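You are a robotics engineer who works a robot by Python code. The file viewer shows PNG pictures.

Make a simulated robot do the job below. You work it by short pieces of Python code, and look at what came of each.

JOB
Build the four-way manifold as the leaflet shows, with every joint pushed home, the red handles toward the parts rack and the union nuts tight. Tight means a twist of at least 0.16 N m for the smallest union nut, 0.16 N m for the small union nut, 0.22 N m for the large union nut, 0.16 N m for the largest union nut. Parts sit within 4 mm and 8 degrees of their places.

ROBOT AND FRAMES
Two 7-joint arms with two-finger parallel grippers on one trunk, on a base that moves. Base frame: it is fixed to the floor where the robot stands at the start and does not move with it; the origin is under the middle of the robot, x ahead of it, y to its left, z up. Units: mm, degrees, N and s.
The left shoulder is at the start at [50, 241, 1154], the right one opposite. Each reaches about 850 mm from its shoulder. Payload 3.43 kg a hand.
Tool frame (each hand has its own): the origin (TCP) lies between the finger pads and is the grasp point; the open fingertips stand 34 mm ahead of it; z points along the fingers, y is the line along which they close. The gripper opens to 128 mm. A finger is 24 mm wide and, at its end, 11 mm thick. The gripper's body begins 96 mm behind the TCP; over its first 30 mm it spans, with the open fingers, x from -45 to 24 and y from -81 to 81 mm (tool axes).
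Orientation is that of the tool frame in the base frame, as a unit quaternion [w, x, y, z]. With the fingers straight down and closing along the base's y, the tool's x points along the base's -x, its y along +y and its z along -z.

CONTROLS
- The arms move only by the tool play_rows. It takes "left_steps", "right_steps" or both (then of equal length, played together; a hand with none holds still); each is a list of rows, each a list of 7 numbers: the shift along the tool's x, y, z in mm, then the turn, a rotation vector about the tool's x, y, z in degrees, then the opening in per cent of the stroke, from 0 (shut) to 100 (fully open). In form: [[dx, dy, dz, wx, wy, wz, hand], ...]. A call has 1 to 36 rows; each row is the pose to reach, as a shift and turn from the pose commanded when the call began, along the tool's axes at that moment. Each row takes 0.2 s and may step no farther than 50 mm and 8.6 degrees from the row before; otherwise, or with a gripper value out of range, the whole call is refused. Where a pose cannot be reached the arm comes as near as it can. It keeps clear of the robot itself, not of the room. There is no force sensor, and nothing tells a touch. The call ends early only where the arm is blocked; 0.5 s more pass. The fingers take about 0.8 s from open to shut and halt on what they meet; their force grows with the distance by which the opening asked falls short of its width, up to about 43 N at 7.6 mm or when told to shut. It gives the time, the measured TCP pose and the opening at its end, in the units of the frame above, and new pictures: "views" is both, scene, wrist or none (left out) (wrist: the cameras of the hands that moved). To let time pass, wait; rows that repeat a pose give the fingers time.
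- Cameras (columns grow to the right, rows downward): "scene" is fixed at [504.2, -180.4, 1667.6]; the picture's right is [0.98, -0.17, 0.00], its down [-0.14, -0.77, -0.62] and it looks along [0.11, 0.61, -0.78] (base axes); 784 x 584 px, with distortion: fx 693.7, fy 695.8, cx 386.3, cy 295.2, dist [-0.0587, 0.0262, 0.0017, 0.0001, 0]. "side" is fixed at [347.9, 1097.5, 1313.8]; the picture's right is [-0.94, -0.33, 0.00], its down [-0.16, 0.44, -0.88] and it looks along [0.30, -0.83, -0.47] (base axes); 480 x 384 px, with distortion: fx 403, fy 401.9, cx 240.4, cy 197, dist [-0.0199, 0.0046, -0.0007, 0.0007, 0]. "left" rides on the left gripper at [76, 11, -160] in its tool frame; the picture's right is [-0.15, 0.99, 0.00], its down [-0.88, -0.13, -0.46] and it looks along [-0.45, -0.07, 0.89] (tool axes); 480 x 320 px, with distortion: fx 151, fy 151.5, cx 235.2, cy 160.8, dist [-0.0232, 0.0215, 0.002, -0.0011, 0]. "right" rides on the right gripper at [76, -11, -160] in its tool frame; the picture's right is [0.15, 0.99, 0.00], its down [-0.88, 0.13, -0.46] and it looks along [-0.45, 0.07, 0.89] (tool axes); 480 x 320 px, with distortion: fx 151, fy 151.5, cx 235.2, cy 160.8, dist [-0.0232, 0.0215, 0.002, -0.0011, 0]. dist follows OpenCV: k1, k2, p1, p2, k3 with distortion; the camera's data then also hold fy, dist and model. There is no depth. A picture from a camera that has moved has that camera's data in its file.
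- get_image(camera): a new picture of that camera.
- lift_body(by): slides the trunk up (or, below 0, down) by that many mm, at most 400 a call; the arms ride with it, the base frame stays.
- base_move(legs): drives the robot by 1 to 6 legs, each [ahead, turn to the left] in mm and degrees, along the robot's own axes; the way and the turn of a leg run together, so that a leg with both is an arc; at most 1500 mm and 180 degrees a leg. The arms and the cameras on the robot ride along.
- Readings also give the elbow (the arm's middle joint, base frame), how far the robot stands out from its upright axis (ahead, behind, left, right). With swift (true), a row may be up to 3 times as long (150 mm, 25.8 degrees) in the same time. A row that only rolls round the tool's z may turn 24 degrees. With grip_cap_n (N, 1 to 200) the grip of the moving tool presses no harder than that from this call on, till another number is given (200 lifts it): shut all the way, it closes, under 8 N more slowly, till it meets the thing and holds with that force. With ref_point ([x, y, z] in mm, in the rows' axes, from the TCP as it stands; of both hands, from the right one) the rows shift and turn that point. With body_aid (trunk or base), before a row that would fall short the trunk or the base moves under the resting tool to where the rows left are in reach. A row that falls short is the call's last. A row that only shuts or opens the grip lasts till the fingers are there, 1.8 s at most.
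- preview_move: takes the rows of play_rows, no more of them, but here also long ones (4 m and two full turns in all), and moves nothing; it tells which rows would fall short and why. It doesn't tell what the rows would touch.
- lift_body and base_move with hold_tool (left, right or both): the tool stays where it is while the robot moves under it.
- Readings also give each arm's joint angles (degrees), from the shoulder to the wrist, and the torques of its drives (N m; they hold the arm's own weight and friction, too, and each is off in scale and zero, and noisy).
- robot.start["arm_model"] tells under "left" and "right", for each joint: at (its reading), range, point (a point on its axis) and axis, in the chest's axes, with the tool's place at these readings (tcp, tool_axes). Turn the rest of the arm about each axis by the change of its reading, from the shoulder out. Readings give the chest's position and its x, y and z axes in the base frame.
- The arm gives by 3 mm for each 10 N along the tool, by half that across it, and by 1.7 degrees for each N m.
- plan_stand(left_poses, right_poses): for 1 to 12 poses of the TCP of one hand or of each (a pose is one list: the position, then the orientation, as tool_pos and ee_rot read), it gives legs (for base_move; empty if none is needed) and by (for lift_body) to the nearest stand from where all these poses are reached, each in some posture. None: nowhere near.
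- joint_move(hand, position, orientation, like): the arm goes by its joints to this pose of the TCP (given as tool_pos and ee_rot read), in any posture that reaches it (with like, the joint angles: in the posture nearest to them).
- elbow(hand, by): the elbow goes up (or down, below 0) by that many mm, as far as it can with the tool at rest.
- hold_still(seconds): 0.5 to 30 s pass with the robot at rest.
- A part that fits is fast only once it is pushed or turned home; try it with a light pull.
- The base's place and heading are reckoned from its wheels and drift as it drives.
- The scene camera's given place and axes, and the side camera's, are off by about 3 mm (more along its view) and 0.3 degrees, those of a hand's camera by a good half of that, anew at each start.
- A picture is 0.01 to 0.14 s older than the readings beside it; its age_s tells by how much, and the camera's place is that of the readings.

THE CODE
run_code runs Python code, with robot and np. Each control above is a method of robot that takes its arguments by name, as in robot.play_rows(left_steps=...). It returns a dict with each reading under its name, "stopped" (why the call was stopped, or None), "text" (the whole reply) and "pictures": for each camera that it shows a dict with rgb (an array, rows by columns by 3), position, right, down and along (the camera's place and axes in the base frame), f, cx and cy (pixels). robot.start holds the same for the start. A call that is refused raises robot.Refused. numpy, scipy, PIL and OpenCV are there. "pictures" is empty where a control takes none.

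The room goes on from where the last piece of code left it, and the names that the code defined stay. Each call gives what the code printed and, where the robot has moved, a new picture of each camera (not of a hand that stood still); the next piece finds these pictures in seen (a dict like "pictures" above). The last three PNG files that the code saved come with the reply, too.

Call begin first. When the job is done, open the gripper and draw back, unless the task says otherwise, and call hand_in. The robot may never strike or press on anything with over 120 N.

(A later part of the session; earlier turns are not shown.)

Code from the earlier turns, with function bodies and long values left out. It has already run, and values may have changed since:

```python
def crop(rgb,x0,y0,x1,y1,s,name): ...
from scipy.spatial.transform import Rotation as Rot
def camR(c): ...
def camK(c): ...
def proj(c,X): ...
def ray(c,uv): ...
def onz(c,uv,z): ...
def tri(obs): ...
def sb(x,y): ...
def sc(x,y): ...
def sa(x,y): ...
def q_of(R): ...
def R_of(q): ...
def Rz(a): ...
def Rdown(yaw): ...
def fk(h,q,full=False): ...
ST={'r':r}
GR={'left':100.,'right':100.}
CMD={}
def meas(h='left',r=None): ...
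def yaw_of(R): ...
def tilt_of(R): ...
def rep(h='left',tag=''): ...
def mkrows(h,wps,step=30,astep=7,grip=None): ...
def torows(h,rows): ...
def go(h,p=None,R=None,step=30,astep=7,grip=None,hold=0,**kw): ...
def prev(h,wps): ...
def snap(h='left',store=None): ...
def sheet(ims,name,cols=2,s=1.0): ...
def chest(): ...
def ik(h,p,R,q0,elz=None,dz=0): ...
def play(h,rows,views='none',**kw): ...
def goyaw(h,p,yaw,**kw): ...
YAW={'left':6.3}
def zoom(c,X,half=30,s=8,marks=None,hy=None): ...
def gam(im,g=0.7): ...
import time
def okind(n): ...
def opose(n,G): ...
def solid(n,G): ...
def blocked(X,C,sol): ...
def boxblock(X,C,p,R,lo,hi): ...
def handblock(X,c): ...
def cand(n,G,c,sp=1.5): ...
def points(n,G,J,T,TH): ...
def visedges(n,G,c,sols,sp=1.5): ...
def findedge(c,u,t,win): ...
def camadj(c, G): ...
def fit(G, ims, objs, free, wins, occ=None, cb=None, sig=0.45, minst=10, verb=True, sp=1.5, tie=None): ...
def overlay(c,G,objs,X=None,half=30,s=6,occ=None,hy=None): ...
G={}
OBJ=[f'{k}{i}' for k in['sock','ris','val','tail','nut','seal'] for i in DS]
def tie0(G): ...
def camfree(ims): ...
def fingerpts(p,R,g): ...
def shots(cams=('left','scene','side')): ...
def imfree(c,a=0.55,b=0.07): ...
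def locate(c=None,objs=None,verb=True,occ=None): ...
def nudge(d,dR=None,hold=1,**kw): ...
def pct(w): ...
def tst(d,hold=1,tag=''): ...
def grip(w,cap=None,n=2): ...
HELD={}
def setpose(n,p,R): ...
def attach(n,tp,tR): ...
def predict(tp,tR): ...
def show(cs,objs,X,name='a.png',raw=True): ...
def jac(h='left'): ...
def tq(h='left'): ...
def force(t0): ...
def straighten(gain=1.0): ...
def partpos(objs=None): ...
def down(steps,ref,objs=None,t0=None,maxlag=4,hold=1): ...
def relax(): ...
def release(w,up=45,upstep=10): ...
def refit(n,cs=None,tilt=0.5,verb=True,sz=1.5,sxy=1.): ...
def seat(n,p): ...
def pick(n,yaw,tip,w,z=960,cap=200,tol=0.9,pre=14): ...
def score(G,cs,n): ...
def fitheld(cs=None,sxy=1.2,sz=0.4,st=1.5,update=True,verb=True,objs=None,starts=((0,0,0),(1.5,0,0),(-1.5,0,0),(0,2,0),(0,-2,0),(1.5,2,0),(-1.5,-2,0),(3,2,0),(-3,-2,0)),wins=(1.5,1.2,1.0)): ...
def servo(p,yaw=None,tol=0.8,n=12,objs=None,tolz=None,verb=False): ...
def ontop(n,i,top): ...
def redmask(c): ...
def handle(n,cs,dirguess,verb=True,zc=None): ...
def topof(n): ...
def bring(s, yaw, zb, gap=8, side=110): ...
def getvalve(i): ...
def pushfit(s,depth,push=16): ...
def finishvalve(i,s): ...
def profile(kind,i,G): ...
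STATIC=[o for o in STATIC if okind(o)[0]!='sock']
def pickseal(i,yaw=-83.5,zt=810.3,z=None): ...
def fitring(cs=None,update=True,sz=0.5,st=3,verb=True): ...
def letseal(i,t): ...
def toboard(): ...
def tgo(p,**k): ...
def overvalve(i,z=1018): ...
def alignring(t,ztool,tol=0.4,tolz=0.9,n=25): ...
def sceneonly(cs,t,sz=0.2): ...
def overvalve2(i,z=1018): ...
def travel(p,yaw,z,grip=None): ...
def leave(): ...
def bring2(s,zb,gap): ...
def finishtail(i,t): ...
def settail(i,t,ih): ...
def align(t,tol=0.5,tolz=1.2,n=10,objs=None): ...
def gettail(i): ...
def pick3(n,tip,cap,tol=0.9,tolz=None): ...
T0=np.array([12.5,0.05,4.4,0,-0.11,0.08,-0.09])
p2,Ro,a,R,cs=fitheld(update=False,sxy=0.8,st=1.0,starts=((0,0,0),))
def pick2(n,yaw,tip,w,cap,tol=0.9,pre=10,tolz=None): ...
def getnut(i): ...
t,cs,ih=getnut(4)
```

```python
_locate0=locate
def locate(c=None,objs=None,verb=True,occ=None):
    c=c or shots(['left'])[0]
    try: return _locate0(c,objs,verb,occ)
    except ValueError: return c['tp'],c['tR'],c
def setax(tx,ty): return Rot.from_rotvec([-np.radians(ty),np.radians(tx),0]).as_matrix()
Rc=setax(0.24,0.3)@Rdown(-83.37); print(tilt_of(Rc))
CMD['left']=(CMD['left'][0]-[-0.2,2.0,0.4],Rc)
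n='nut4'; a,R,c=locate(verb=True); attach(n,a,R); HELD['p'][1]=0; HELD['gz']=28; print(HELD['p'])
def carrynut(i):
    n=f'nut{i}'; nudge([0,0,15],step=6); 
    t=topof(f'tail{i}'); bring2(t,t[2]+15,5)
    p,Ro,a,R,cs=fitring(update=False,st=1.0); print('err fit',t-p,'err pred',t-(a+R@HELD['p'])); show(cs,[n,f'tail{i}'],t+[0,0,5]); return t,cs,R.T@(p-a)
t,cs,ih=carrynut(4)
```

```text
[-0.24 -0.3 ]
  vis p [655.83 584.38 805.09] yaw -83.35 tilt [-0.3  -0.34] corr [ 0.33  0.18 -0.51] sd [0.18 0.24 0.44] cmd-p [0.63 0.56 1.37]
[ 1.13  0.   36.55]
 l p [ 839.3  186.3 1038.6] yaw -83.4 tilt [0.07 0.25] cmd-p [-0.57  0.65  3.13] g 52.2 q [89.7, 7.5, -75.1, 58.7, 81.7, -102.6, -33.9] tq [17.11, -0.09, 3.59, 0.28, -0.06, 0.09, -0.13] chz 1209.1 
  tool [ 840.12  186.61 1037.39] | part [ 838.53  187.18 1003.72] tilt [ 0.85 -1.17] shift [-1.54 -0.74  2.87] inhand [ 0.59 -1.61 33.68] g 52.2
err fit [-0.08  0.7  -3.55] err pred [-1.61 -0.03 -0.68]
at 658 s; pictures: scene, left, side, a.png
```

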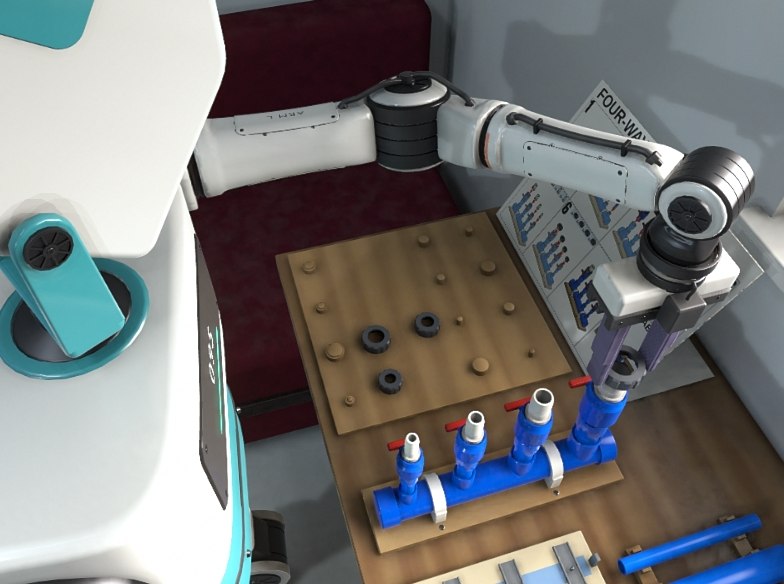

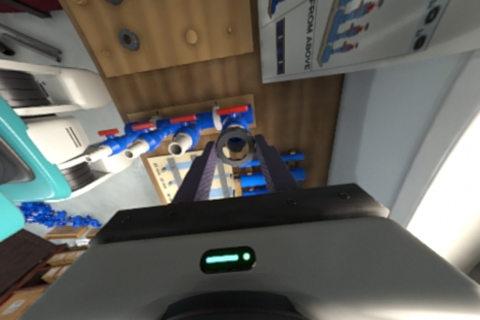

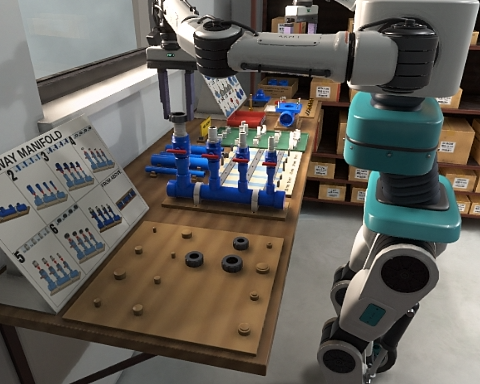

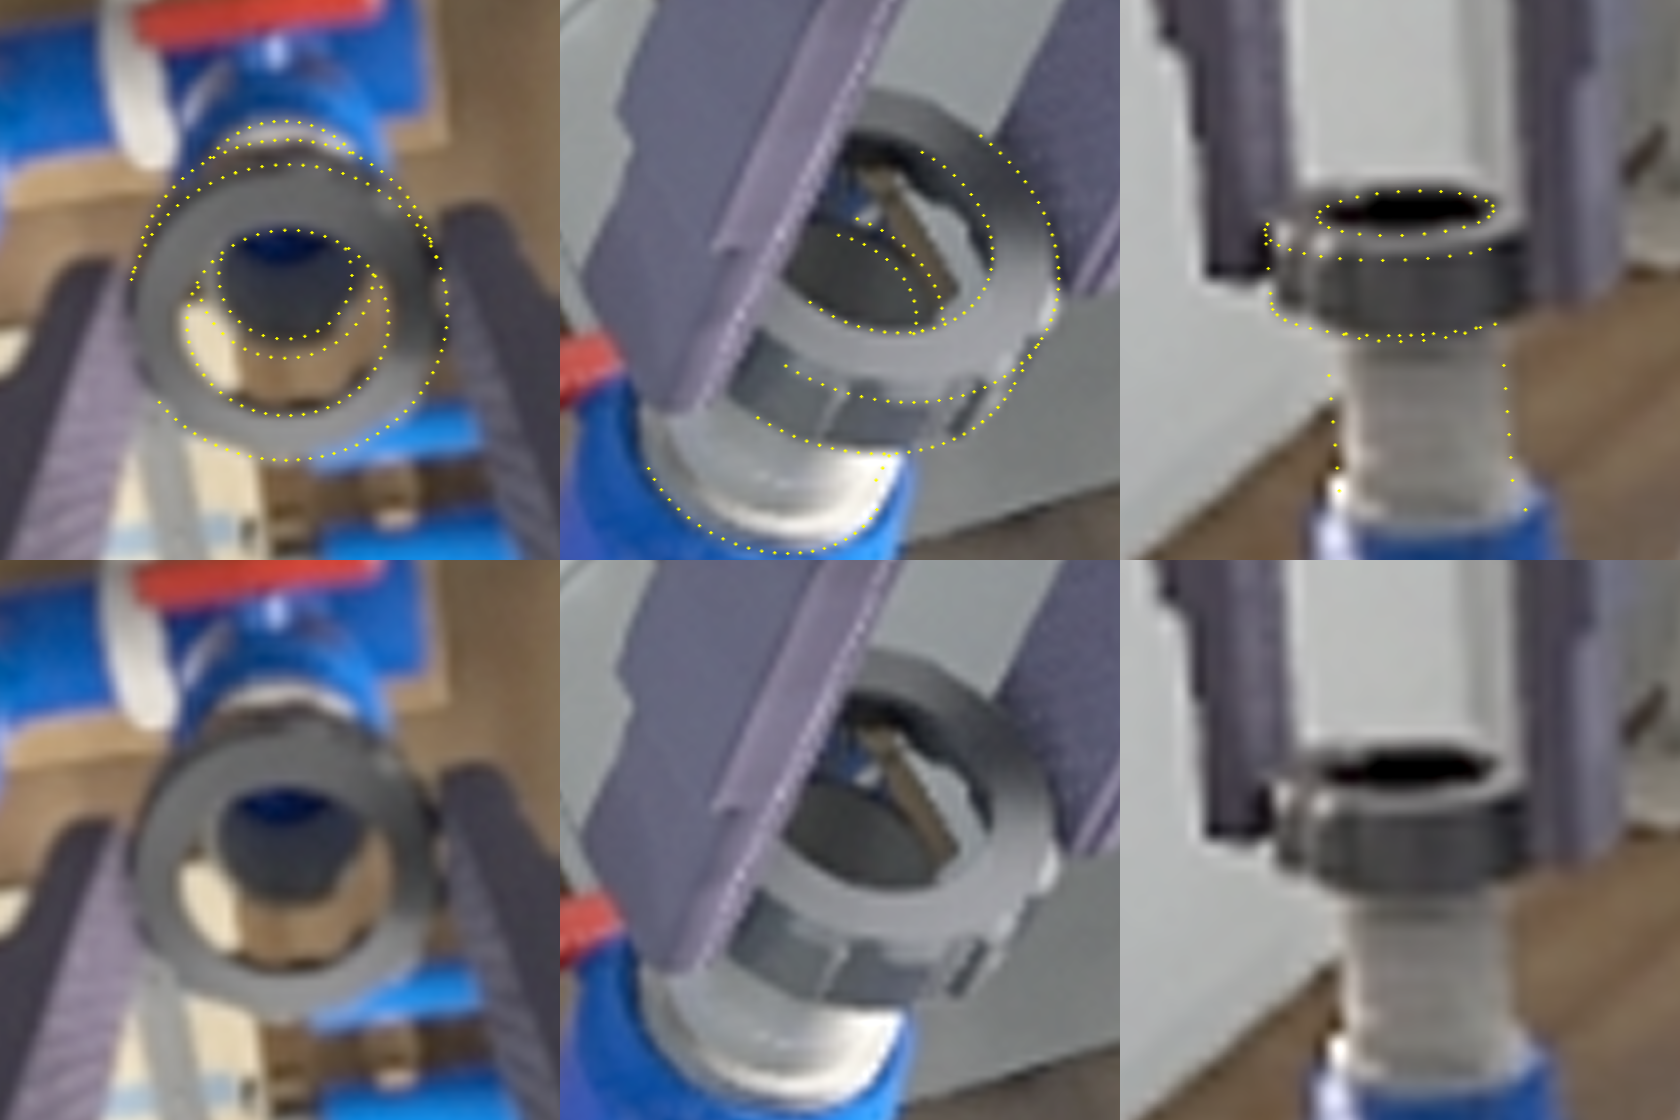

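```python
def fitjoint(cs=None,sxy=0.6,sz=0.4,st=0.7,verb=True,starts=((0,0,0),),skip=()):
    cs=cs or shots(); n=HELD['n']; c=cs[0]; key=lambda k:f"im{c['id']}#{k}"
    stat=[o for o in STATIC if o not in skip and okind(o)[0]!='seal']
    for x in cs[1:]: x['skip']=set(stat)
    def tie(G):
        ca=camadj(c,G); p=ca['tp']+ca['tR']@(HELD['p']+[G['hx'],G['hy'],G['hz']]); ax=ca['tR']@HELD['ax']
        G[n+'.x'],G[n+'.y'],G[n+'.z']=p; G[n+'.tx']=np.degrees(ax[0])+G['htx']; G[n+'.ty']=np.degrees(ax[1])+G['hty']
    res=[]
    for s0 in starts:
        G2=dict(G)
        # own names for the hand's correction, so that it also moves the held part
        fr={'hx':(0.,sxy),'hy':(0.,sxy),'hz':(0.,sz),'htx':(0.,st),'hty':(0.,st)}
        for k in range(6): fr[f'T{k}']=(0.,0.6 if k<3 else 0.07)
        for k in fr: G2[k]=0.
        for k in range(3): G2[f'T{k}']=s0[k]
        def tie2(G):
            for k in range(6): G[key(k)]=G[f'T{k}']
            tie(G)
        res.append(fit2(G2,cs,stat+[n],fr,[2,1.5,1.2,1.0],tie2))
    G.update(max(res,key=lambda x:x[0])[1]); ca=camadj(c,G); a,R=ca['tp'],ca['tR']; p,Ro=opose(n,G)
    for x in cs[1:]: x['tp'],x['tR']=a,R
    if verb: print('  tool',a,'corr',a-c['tp'],'| part',p,'tilt',np.degrees(Ro[:2,2]),'inhand',R.T@(p-a),'scores',[round(x[0],1) for x in res])
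    return p,Ro,a,R,cs
def fit2(G,ims,objs,free,wins,tie,sig=0.45):
    names=list(free); tie(G)
    for win in wins:
        sols=[solid(n,G) for n in OBJ]; obs=[]
        for c in ims:
            ca=camadj(c,G)
            for n in objs:
                if n in c.get('skip',()): continue
                J,T,TH,X,u,t=visedges(n,G,ca,sols,1.5)
                if len(J)<3: continue
                um,nn,st=findedge(c,u,t,win); k=st>10
                if k.sum()>2: obs.append((c,n,J[k],T[k],TH[k],um[k],nn[k],np.minimum(st[k]/40,1)**.5))
        w=np.concatenate([o[7] for o in obs])
        def res(G):
            cc={id(c):camadj(c,G) for c in ims}
            return np.concatenate([((proj(cc[id(c)],points(n,G,J,T,TH))-um)*nn).sum(1) for c,n,J,T,TH,um,nn,_ in obs])
        for it in range(2):
            r0=res(G); cols=[]
            for k in names:
                G2=dict(G);G2[k]+=.01;tie(G2);cols.append((res(G2)-r0)/.01)
            Jm=np.array(cols).T; ww=w**2/(1+(r0/(0.35*max(win,1.2)))**2)/sig**2*0.3
            A=np.diag([1/free[k][1]**2 for k in names])+Jm.T@(Jm*ww[:,None]); b=np.array([(free[k][0]-G[k])/free[k][1]**2 for k in names])-Jm.T@(ww*r0)
            for k,v in zip(names,np.linalg.solve(A,b)): G[k]+=v
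            tie(G)
    r0=res(G); return float((w**2*np.exp(-.5*(r0/.4)**2)).sum()),G
t0_=time.time(); p,Ro,a,R,cs=fitjoint(cs,starts=((0,0,0),(0,0,1.5),(-1,0,1),(0,1,1))); print(t-p,time.time()-t0_); show(cs,['nut4','tail4'],t+[0,0,5],raw=False)
```

```text
tool [ 840.29  186.99 1038.68] corr [0.99 0.69 0.08] | part [ 839.01  187.27 1003.29] tilt [-0.28 -0.89] inhand [ 0.29 -1.35 35.38] scores [342.1, 340.9, 335.9, 342.7]
[-0.56  0.61 -3.13] 5.898226737976074
at 658 s; pictures: a.png
```

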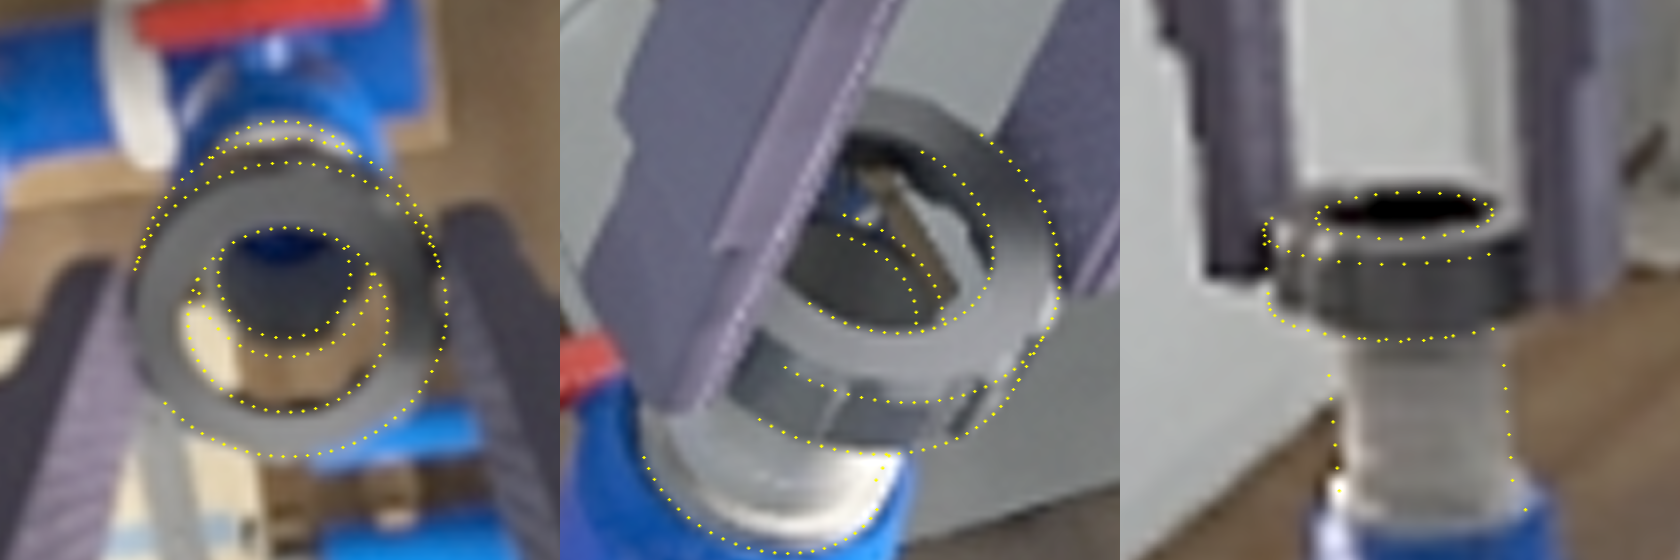

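```python
HELD['p']=np.array([0.6,-0.8,35.9])
def partpos(objs=None):
    if okind(HELD['n'])[0]=='nut':
        p,Ro,a,R,cs=fitjoint(verb=False,sxy=0.5,sz=0.3); ST['cs']=cs; return p,a,R
    c=shots(['left'])[0]; predict(c['tp'],c['tR']); a,R,c=locate(c,objs,verb=False); predict(a,R); return a+R@HELD['p'],a,R
nudge([0,0,-11],step=4)
e=align(t+[0,0,-9],tol=0.6,tolz=1.5,n=10); T0=tq(); v=topof('val4')
p,lag=down([3,3,3,3],v,t0=T0,maxlag=3.5); show(ST['cs'],['nut4','tail4'],t-[0,0,10])
```

```text
align errs [ 0.6  0.5 -1.3] [-0.  -0.4  1. ]
  part-ref [-0.58  1.07 24.21] lag [-1.88  1.3  -2.72] read lag [-1.6   0.16 -2.11] F [ 1.  1. -0.] tilt [0.18 0.21] g 52.2
  part-ref [-0.84  0.51 20.82] lag [-3.44 -0.18 -3.11] read lag [-2.   -0.84 -3.41] F [0. 1. 0.] tilt [0.18 0.18] g 52.2
  part-ref [-0.45  0.72 18.07] lag [-2.65  1.17 -2.85] read lag [-1.7  -0.14 -1.81] F [-0.  0.  0.] tilt [0.18 0.19] g 52.2
  part-ref [-0.02  0.89 15.2 ] lag [-1.04  1.42 -2.57] read lag [-1.3   1.26 -1.81] F [ 0.  0. -0.] tilt [0.16 0.21] g 52.2
at 661 s; pictures: scene, left, side, a.png
```

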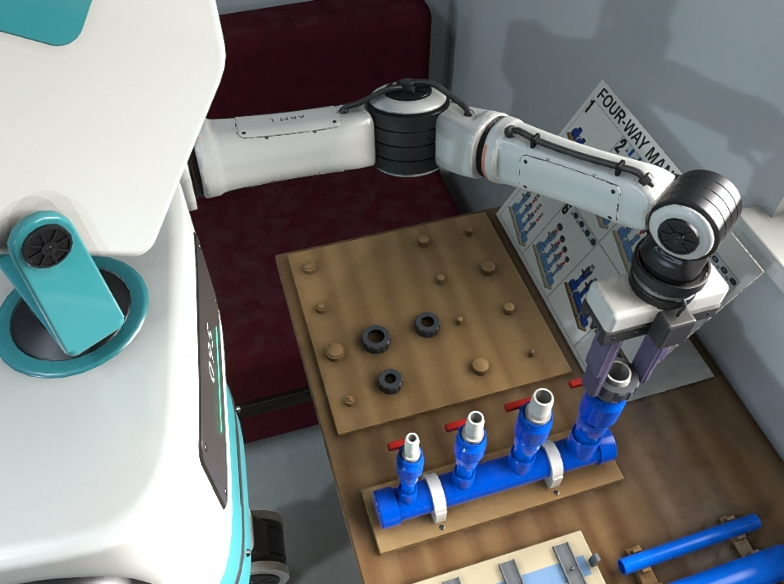

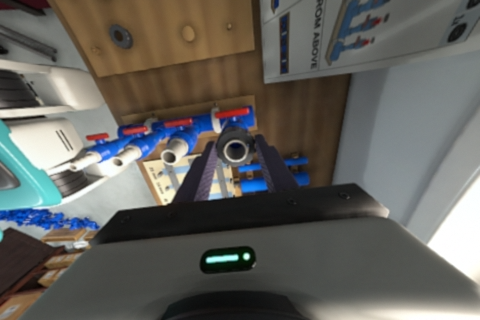

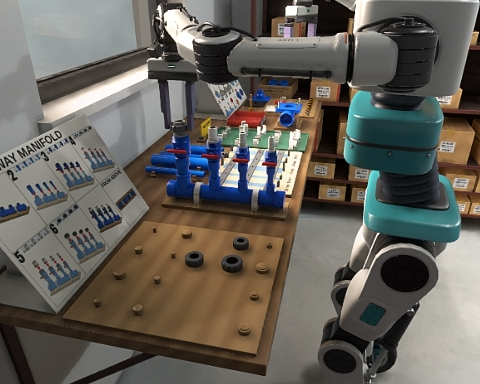

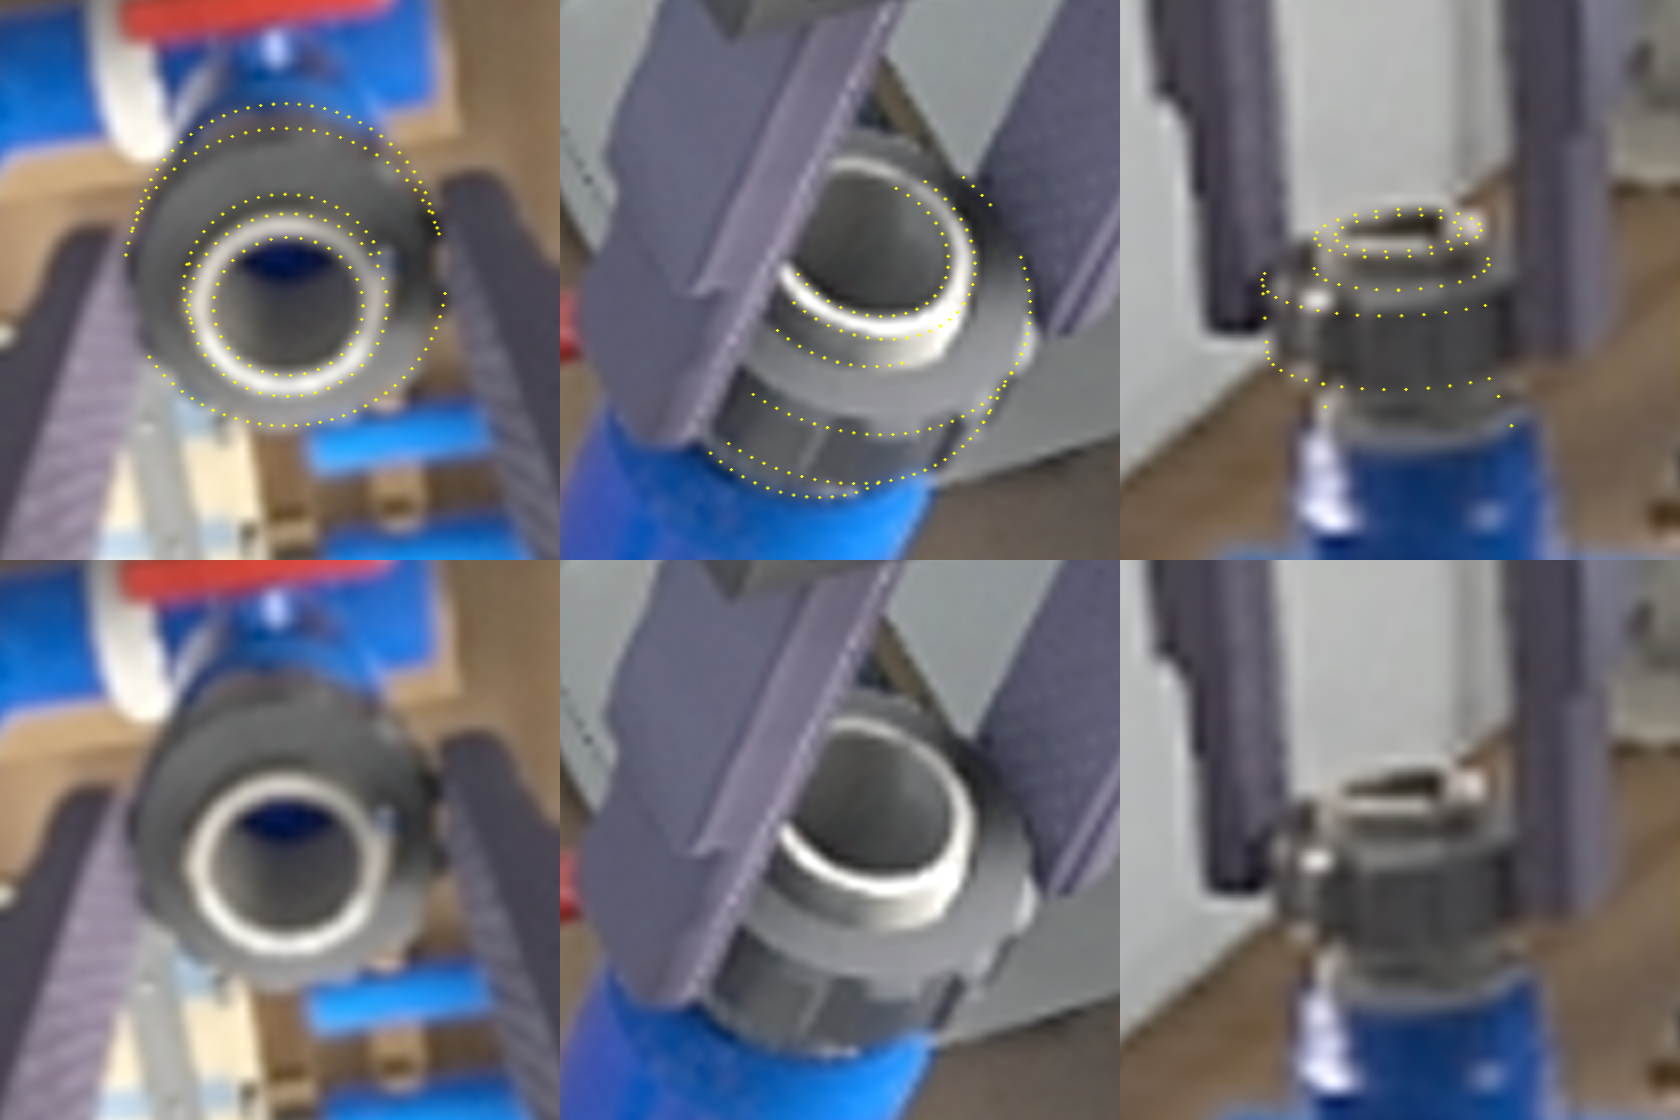

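```python
CMD['left']=(CMD['left'][0]+[-1.8,0.5,-2.3],CMD['left'][1])
p,lag=down([3,3,3,3,2,2,2,2,2,2,2,2],v,t0=T0,maxlag=2.8); show(ST['cs'],['nut4','tail4'],v+[0,0,10]); rep()
```

```text
part-ref [ 0.25  0.31 11.84] lag [ 0.74 -0.65 -0.85] read lag [ 1.   -1.04 -0.31] F [ 1.  0. -1.] tilt [0.2  0.19] g 52.2
  part-ref [0.26 0.74 8.94] lag [ 1.06  0.27 -0.64] read lag [ 0.7  -1.04  0.89] F [ 1.  0. -0.] tilt [0.22 0.18] g 52.2
  part-ref [0.6  0.62 5.75] lag [ 1.51 -0.36 -0.77] read lag [ 1.9  -0.94  0.69] F [ 0.  1. -1.] tilt [0.23 0.17] g 52.2
  part-ref [0.52 0.2  3.17] lag [ 1.22 -1.17 -0.48] read lag [ 0.9  -0.74  0.49] F [ 0.  0. -1.] tilt [0.24 0.14] g 52.2
  part-ref [ 0.02 -0.31  1.69] lag [-0.05 -2.09  0.12] read lag [ 0.4  -2.74  0.59] F [0. 1. 0.] tilt [0.21 0.18] g 52.2
  part-ref [ 0.22  0.24 -0.45] lag [ 0.67 -0.57 -0.05] read lag [ 0.9  -1.04  0.59] F [ 1. -0. -1.] tilt [0.2  0.18] g 52.2
  part-ref [-0.54  0.38 -2.56] lag [-0.33 -0.76 -0.19] read lag [ 0.3  -1.44  1.19] F [ 4. -1. -0.] tilt [-0.26  0.13] g 52.5
  part-ref [-0.72  0.41 -2.67] lag [-0.59 -0.72  1.68] read lag [ 0.2  -1.34  3.19] F [ 3. -1. -4.] tilt [-0.16  0.06] g 52.2
  part-ref [-0.69  0.34 -2.66] lag [-0.6  -0.79  3.7 ] read lag [ 0.1  -1.44  5.19] F [  3.  -2. -11.] tilt [-0.17  0.06] g 52.2
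 l p [837.8 186.6 997.5] yaw -83.5 tilt [-0.25  0.07] cmd-p [-0.1   1.44 -5.19] g 52.2 q [85.9, 8.2, -77.6, 59.7, 80.5, -98.3, -33.8] tq [12.84, -0.54, 2.1, 0.11, -0.51, 0.87, -0.02] chz 1211.5
at 666 s; pictures: scene, left, side, a.png
```

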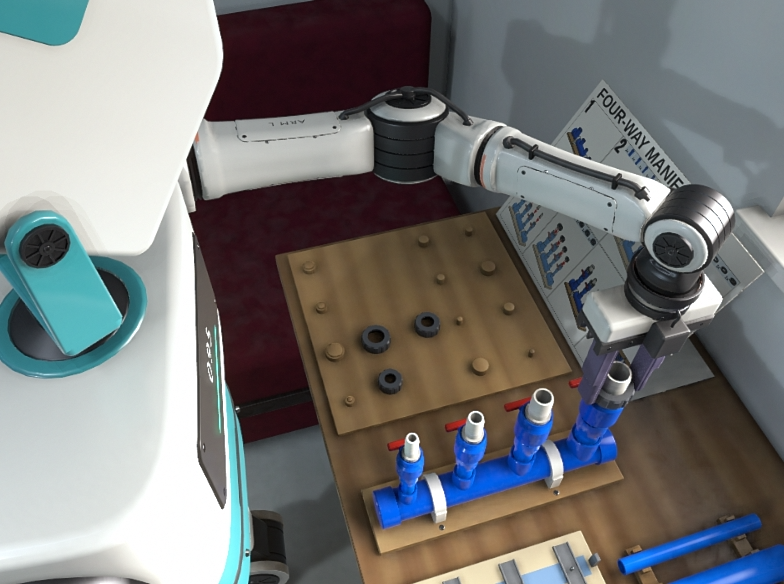

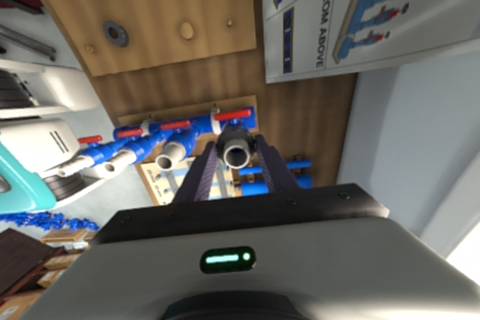

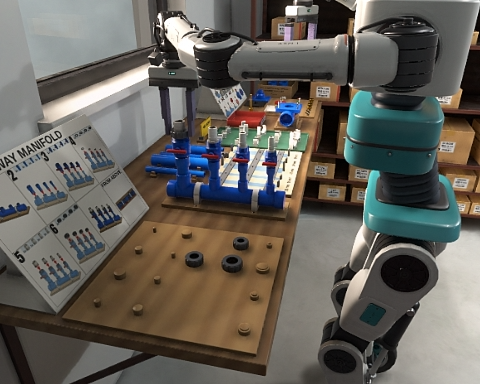

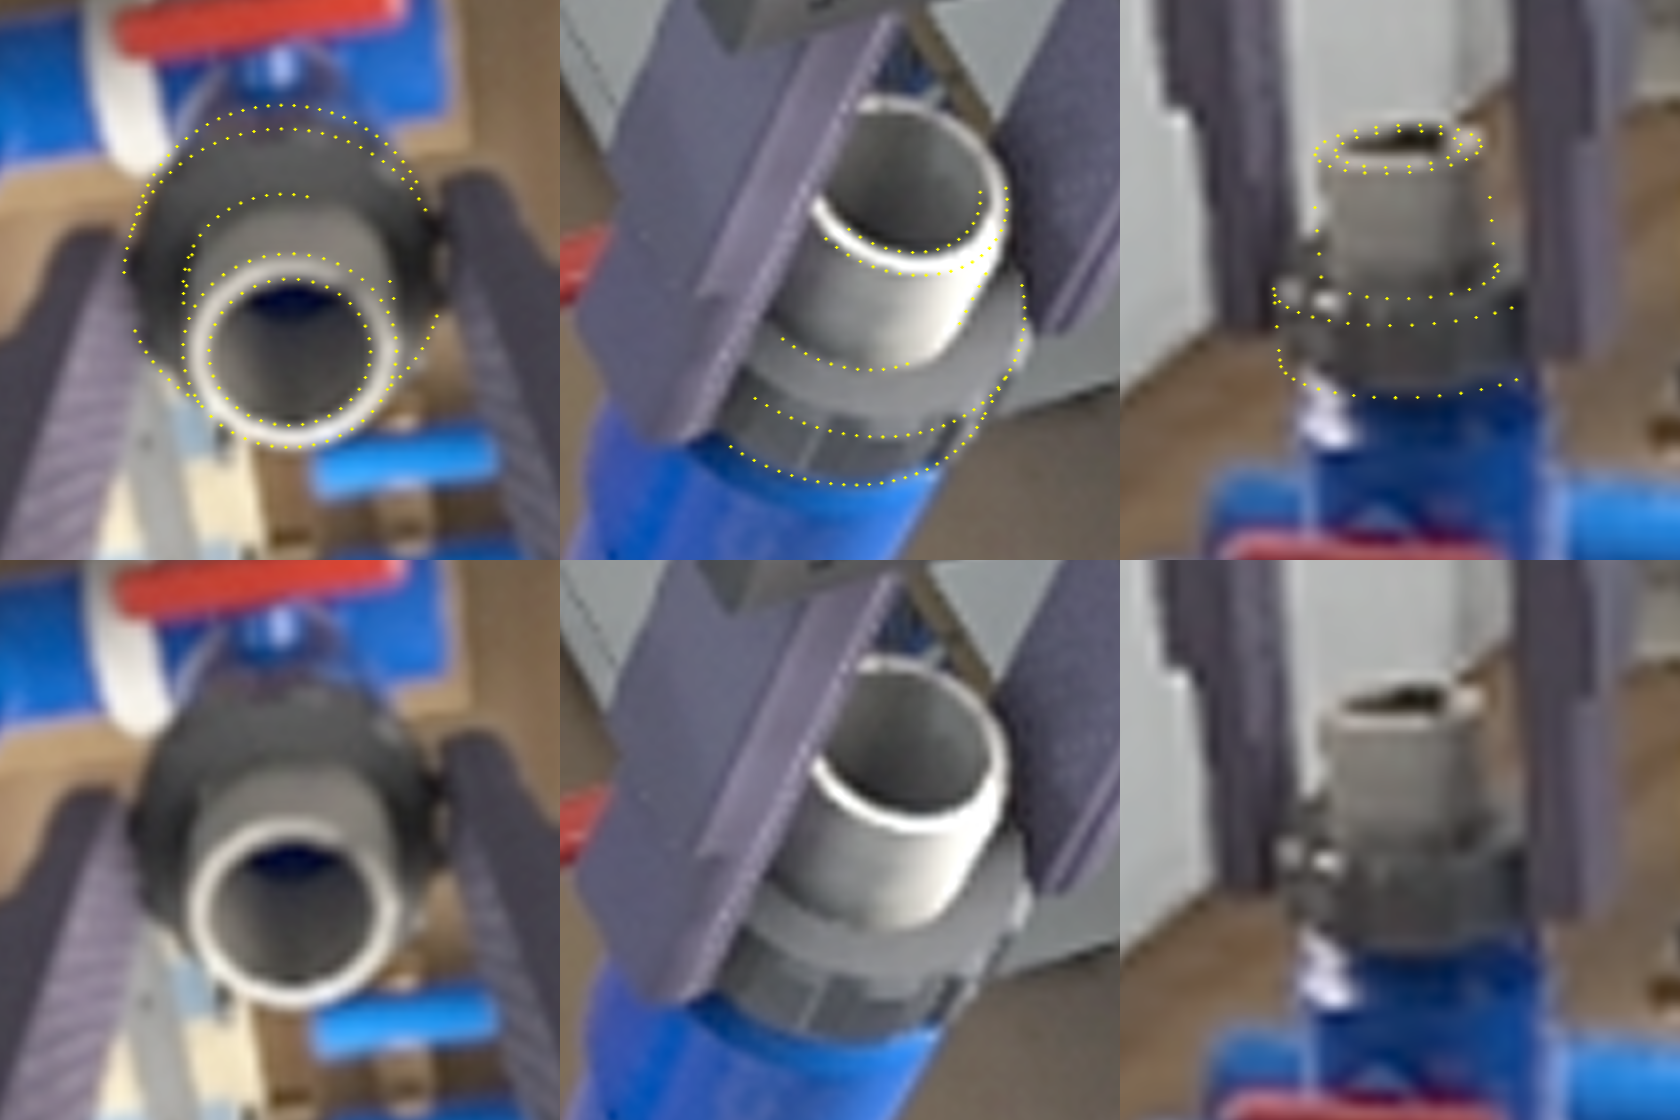

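```python
def tqavg(n=4):
    o=[tq()]
    for k in range(n-1):
        r=robot.get_image(camera='side'); o.append(np.array(r['left_joint torques']))
    return np.mean(o,0),np.std(o,0)
def turn(deg,dz=0,astep=8,hold=0,**kw):
    p0,Rc=CMD['left']; off=Rc@np.r_[HELD['p'][:2],0] if HELD else np.zeros(3); n=max(1,int(np.ceil(abs(deg)/astep))); rows=[]
    for k in range(1,n+1):
        Q=Rz(deg*k/n); rows.append((p0+off-Q@off+[0,0,dz*k/n],Q@Rc,GR['left']))
    rows+=[rows[-1]]*hold; play('left',rows,**kw); YAW['left']+=deg
def wrap(a): return (a+180)%360-180
def tstat(v,T0,n=3):
    m,s_=tqavg(n); p,R=meas(); 
    print('yaw %.1f'%YAW['left'],'ylag %.2f'%wrap(yaw_of(R)-yaw_of(CMD['left'][1])),'nutz %.1f'%(p[2]-HELD['p'][2]-v[2]),'lag',p-CMD['left'][0],'t7 %.2f'%m[6],'F',np.round(np.linalg.lstsq(jac()[:3].T,m-T0,rcond=None)[0]),'g',ST['r']['left_grip_width'],'q7',ST['r']['left_joint angles'][6])
    return m[6],p[2]-CMD['left'][0][2]
print(tqavg(10))
nudge([-0.4,-0.4,1.0]); tstat(v,T0)
for k in range(8):
    turn(-15); t7,lz=tstat(v,T0)
    if abs(t7+0.08)>0.25: break
```

```text
Traceback (most recent call last):
  File "code80", line 17, in <module>
    print(tqavg(10))
          ~~~~~^^^^
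  File "code80", line 5, in tqavg
    r=robot.get_image(camera='side'); o.append(np.array(r['left_joint torques']))
                                                        ~^^^^^^^^^^^^^^^^^^^^^^
KeyError: 'left_joint torques'
at 666 s; pictures: none, as the robot has not moved
```

```python
def tqavg(n=4):
    o=[tq()]
    for k in range(n-1):
        r=robot.hold_still(seconds=0.5); ST['r']=r; o.append(tq())
    return np.mean(o,0),np.std(o,0)
print(tqavg(8))
nudge([-0.4,-0.4,1.0]); tstat(v,T0)
for k in range(8):
    turn(-15); t7,lz=tstat(v,T0)
    if abs(t7+0.08)>0.25: break
```

```text
(array([13.61, -0.35,  2.11,  0.03, -0.39,  0.87, -0.06]), array([0.31, 0.24, 0.07, 0.19, 0.05, 0.02, 0.03]))
yaw -83.5 ylag -0.01 nutz -1.4 lag [ 0.4  -1.04  4.09] t7 -0.06 F [ 3. -2. -8.] g 52.2 q7 -33.7
yaw -98.5 ylag 0.06 nutz -1.5 lag [ 0.56 -0.83  3.99] t7 -0.17 F [ 4. -2. -8.] g 52.2 q7 -48.7
yaw -113.5 ylag 0.24 nutz -2.1 lag [ 0.17 -1.07  3.39] t7 -0.12 F [ 2. -1. -8.] g 52.2 q7 -63.3
yaw -128.5 ylag 0.20 nutz -2.2 lag [ 0.21 -1.07  3.29] t7 -0.13 F [ 2. -2. -6.] g 52.2 q7 -78.1
yaw -143.5 ylag 0.33 nutz -2.3 lag [ 0.37 -1.04  3.19] t7 -0.12 F [ 1. -2. -6.] g 52.2 q7 -92.7
yaw -158.5 ylag 0.18 nutz -2.4 lag [ 0.53 -0.98  3.09] t7 -0.13 F [ 1. -1. -6.] g 52.2 q7 -107.7
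yaw -173.5 ylag 0.27 nutz -2.6 lag [ 0.77 -0.98  2.89] t7 -0.11 F [ 2. -2. -6.] g 52.2 q7 -122.4
yaw -188.5 ylag -0.10 nutz -1.6 lag [ 1.08 -0.64  3.89] t7 -0.10 F [ 2. -1. -6.] g 52.2 q7 -138.0
yaw -203.5 ylag -0.04 nutz -1.7 lag [ 0.74 -0.55  3.79] t7 -0.13 F [ 0.  0. -6.] g 52.2 q7 -152.5
at 685 s; pictures: scene, left, side
```

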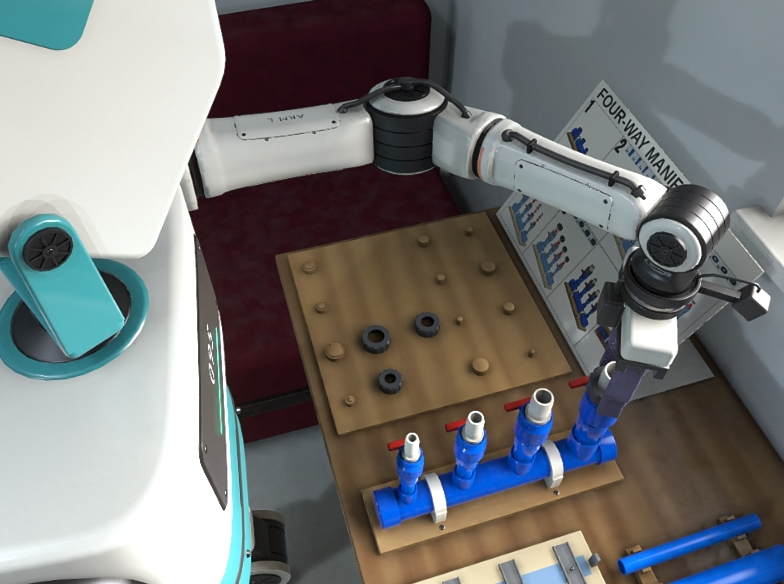

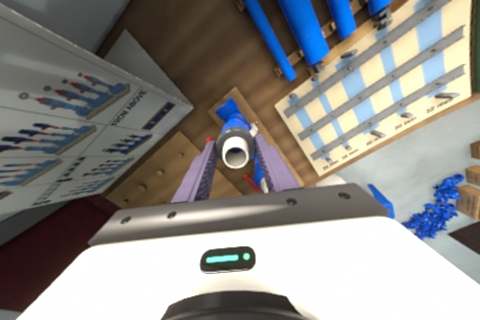

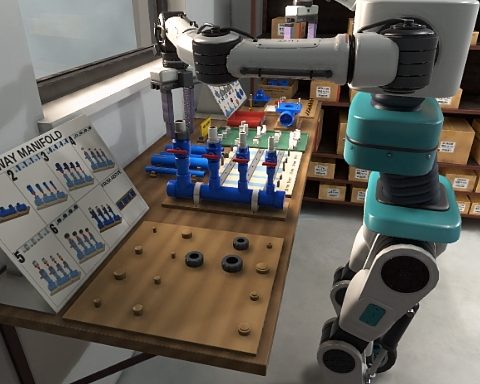

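```python
def roll_to(yaw):
    d=yaw-YAW['left']; n=int(np.ceil(abs(d)/20)); p0,Rc=CMD['left']
    rows=[(p0,Rc@Rz(-d*k/n),GR['left']) for k in range(1,n+1)]; play('left',rows); YAW['left']=yaw
def nutpose(i,cs=None,verb=True,z0=None):
    n=f'nut{i}'; v=topof(f'val{i}'); cs=cs or shots(); a,R,_=locate(cs[0],objs=[o for o in STATIC if okind(o)[0]!='seal'],verb=False)
    for x in cs[1:]: x['tp'],x['tR']=a,R
    z0=G[n+'.z'] if z0 is None else z0; res=[]
    for dz in(0,-1.5,1.5):
        G2=dict(G); G2[n+'.x'],G2[n+'.y'],G2[n+'.z']=v[0],v[1],z0+dz; G2[n+'.tx']=G2[n+'.ty']=0.
        fit(G2,cs,[n],{n+'.x':(v[0],.5),n+'.y':(v[1],.5),n+'.z':(z0,2.),n+'.tx':(0,.7),n+'.ty':(0,.7)},[1.5,1.2,1],occ=OBJ,verb=False,sp=1.2); res.append((score(G2,cs,n),G2))
    G.update(max(res,key=lambda x:x[0])[1]); p,Ro=opose(n,G)
    if verb: print('  nut rel',p-v,'tilt',np.degrees(Ro[:2,2]),'tool rel',a-v,[round(x[0],2) for x in res])
    return p,a,cs
def regrip(i,yaw,cap=12,zoff=36.3):
    n=f'nut{i}'; v=topof(f'val{i}'); lag=meas()[0]-CMD['left'][0]; zn=meas()[0][2]-HELD['p'][2]
    nudge([0,0,max(0,lag[2]-1)],hold=0); grip(2*G[n+':ro']+11,n=3)
    go('left',[v[0],v[1],zn+zoff],Rdown(YAW['left']),step=4)
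    if abs(YAW['left']+83.5)>1 and yaw>-83.5>YAW['left']: roll_to(-83.5)
    p,a,cs=nutpose(i,z0=zn); roll_to(yaw); go('left',[v[0],v[1],p[2]+zoff],Rdown(yaw),step=4,hold=1)
    grip(0,cap=cap,n=4); a,R=meas(); HELD.update(n=n,p=np.array([0,0,a[2]-p[2]]),ax=np.array([0,0,-1.])); ST['cs']=cs; return p[2]-v[2]
def stroke(i,total,step=15,lim=0.15,base=-0.08,pitch=3.0,n=1):
    v=topof(f'val{i}'); log=[]; hit=False
    for k in range(int(total/step)):
        turn(-step,-pitch*step/360); t7=tqavg(n)[0][6]-base; log.append(-t7)
        if -t7>lim:
            t7=tqavg(4)[0][6]-base; log[-1]=-t7
            if -t7>lim*0.85: hit=True; break
    print('  torques',np.array(log)); tstat(v,T0,1); return hit
regrip(4,66.5); tstat(v,T0)
hit=stroke(4,270); print(hit)
```

```text
nut rel [-0.3   0.18 -3.46] tilt [-0.11 -1.16] tool rel [ 1.   -1.14 34.58] [np.float64(0.46), np.float64(0.47), np.float64(0.41)]
yaw 66.5 ylag 0.09 nutz -3.5 lag [0.04 0.22 2.55] t7 -0.09 F [ 2. -1.  0.] g 52.4 q7 116.0
  torques [ 0.12  0.07  0.06  0.06  0.11  0.01  0.07 -0.14  0.04  0.07  0.04  0.02 -0.    0.03  0.05  0.1   0.05  0.03]
yaw -203.5 ylag 0.18 nutz -6.6 lag [ 0.94 -1.98  1.7 ] t7 -0.11 F [ 4. -2. -2.] g 52.4 q7 -153.1
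False
at 710 s; pictures: scene, side
```

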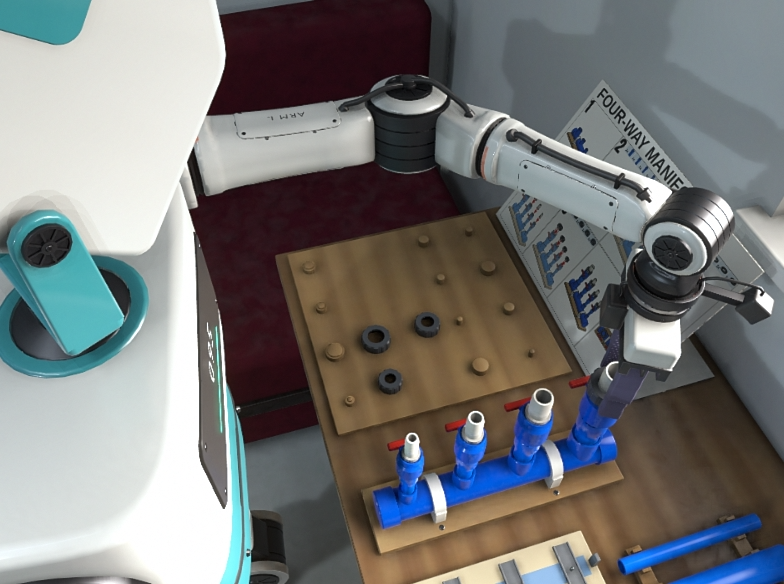

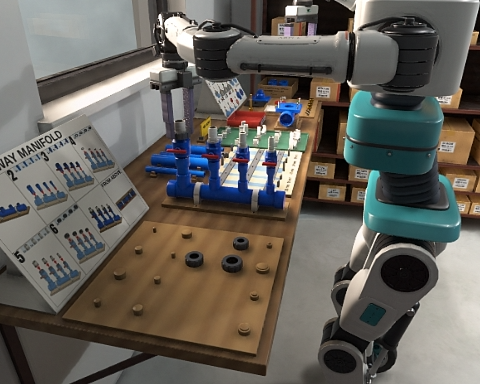

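```python
import inspect
print(regrip(4,66.5)); hit=stroke(4,270); print(hit)
```

```text
nut rel [-0.23 -0.18 -5.03] tilt [ 0.14 -1.28] tool rel [ 1.54 -0.87 28.56] [np.float64(0.46), np.float64(0.45), np.float64(0.47)]
-5.034966090253761
  torques [ 0.02  0.08  0.06  0.06  0.03  0.02  0.11 -0.06  0.04  0.08 -0.1   0.02  0.07 -0.    0.05  0.08  0.08  0.07]
yaw -203.5 ylag -0.29 nutz -9.1 lag [0.14 0.12 0.97] t7 -0.15 F [ 4. -1. -4.] g 52.3 q7 -153.8
False
at 734 s; pictures: scene, side
```

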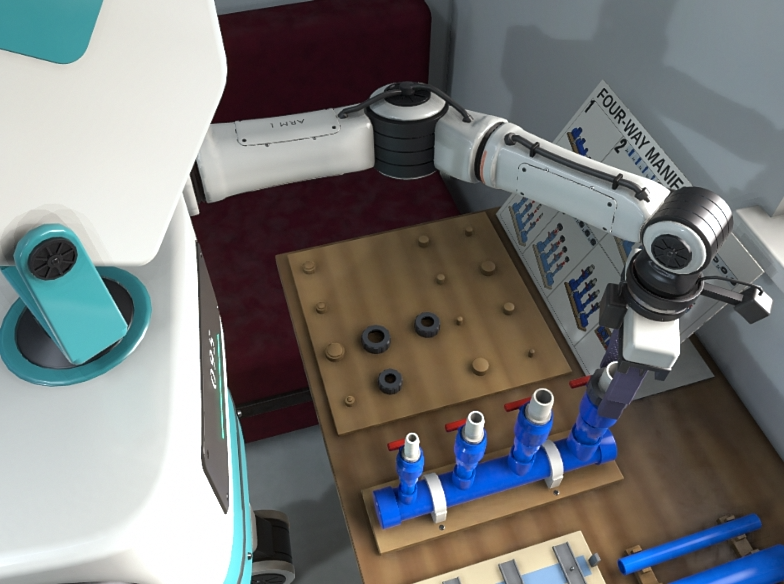

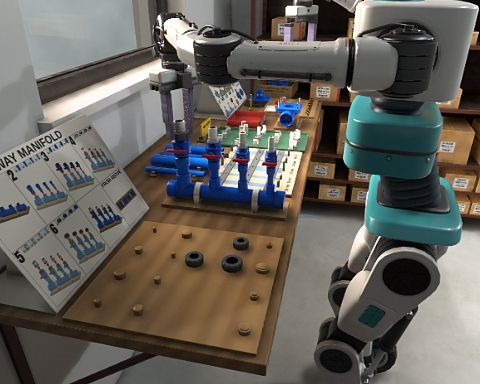

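```python
print(regrip(4,66.5)); hit=stroke(4,270); print(hit)
```

```text
nut rel [ 0.03 -0.07 -6.65] tilt [ 0.1  -0.75] tool rel [-0.55 -0.25 27.8 ] [np.float64(0.47), np.float64(0.35), np.float64(0.48)]
-6.65310236730204
  torques [ 0.06  0.07  0.06  0.11  0.04  0.12  0.08 -0.1   0.07  0.08  0.06 -0.06  0.08  0.09  0.05  0.04  0.08  0.1 ]
yaw -203.5 ylag -0.04 nutz -8.5 lag [ 0.14 -1.18  2.89] t7 -0.18 F [ 2. -1. -2.] g 52.6 q7 -153.4
False
at 755 s; pictures: scene, side
```

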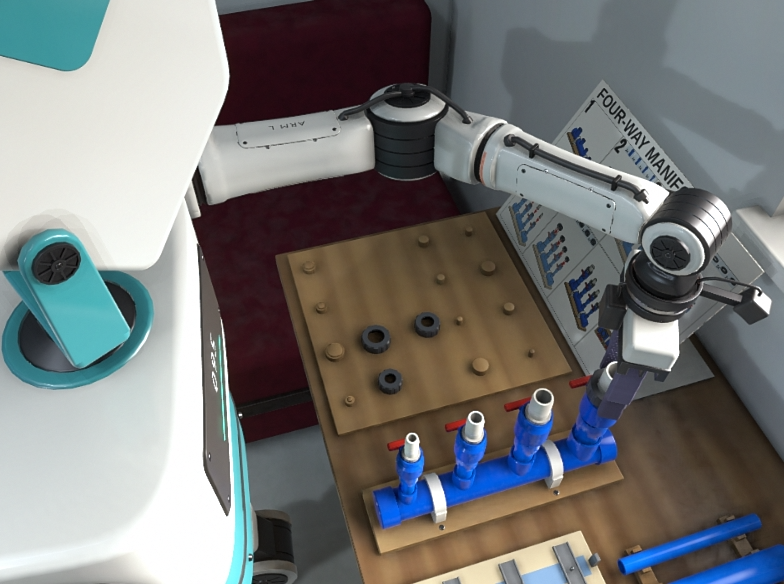

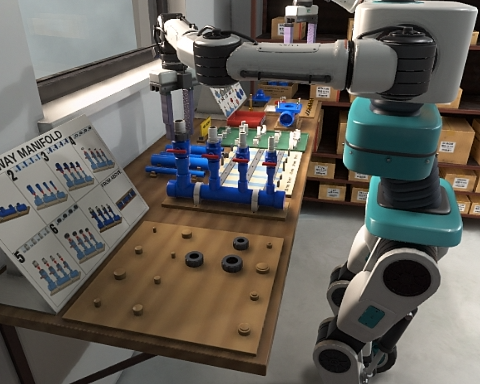

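```python
print(regrip(4,66.5)); hit=stroke(4,270); print(hit)
```

```text
nut rel [-0.13 -0.21 -8.03] tilt [ 0.39 -1.14] tool rel [-0.    0.27 28.85] [np.float64(0.5), np.float64(0.47), np.float64(0.5)]
-8.034076085368952
  torques [ 0.09 -0.    0.12  0.06  0.09  0.02  0.07  0.1   0.06  0.2 ]
yaw -83.5 ylag 0.15 nutz -9.7 lag [ 0.64 -3.08  2.17] t7 -0.24 F [ 4.  1. -0.] g 51.9 q7 -33.2
True
at 773 s; pictures: scene, left, side
```

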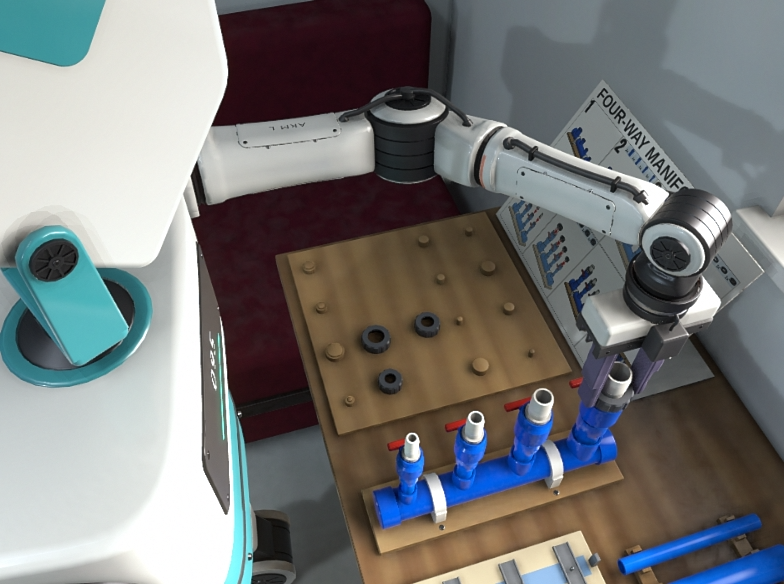

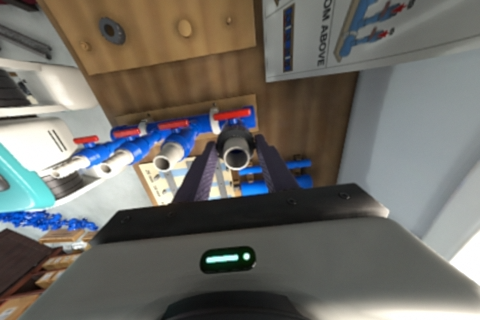

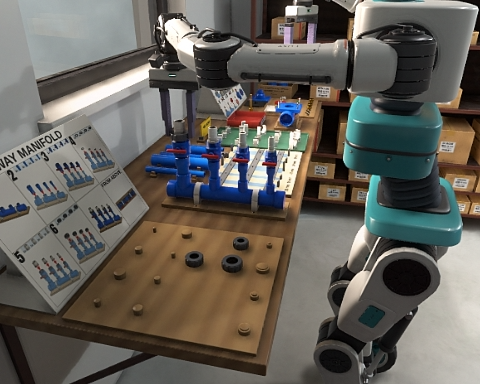

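```python
v=topof('val4')
for k in range(4):
    turn(-4); t7,_=tstat(v,T0,4)
    if t7<-0.45: break
```

```text
yaw -87.5 ylag 0.25 nutz -9.3 lag [ 1.14 -2.38  2.57] t7 -0.18 F [ 4. -0. -0.] g 51.6 q7 -37.5
yaw -91.5 ylag 0.04 nutz -8.3 lag [-0.06 -1.58  3.57] t7 -0.16 F [3. 2. 0.] g 50.7 q7 -41.5
yaw -95.5 ylag 0.56 nutz -8.2 lag [ 0.14 -1.28  3.67] t7 -0.21 F [ 3. -1. -0.] g 50.7 q7 -45.2
yaw -99.5 ylag 0.42 nutz -8.2 lag [ 0.14 -0.98  3.67] t7 -0.42 F [3. 1. 0.] g 50.7 q7 -49.3
at 783 s; pictures: scene, left, side
```

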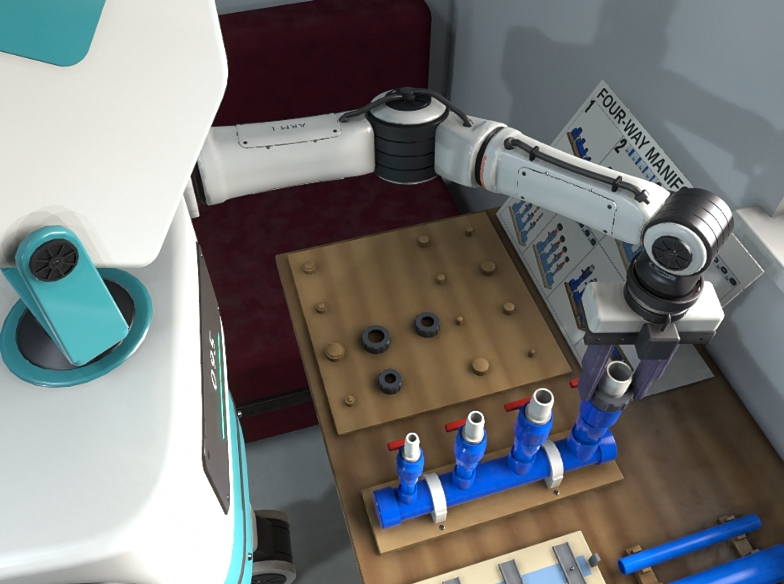

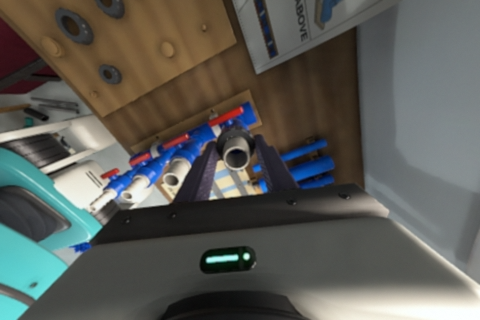

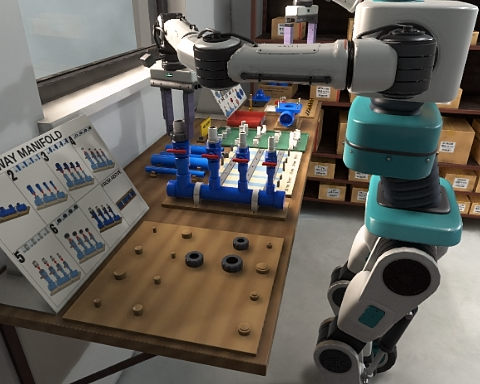

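```python
print(tqavg(8))
cs=shots()
try:
    print(handle('val4',cs,96.5))
except Exception as e: print(e)
show(cs,['nut4','val4'],topof('val4'))
```

```text
(array([18.88,  0.66,  3.9 , -0.39, -0.76,  0.28, -0.35]), array([0.12, 0.18, 0.11, 0.11, 0.02, 0.03, 0.03]))
val4 handle centre [-5.6  34.54 50.32] dir 99.2 median bar normal 97.2 [('p691', 97.0, 50), ('p693', 97.4, 44)]
None
at 786 s; pictures: scene, side, a.png
```

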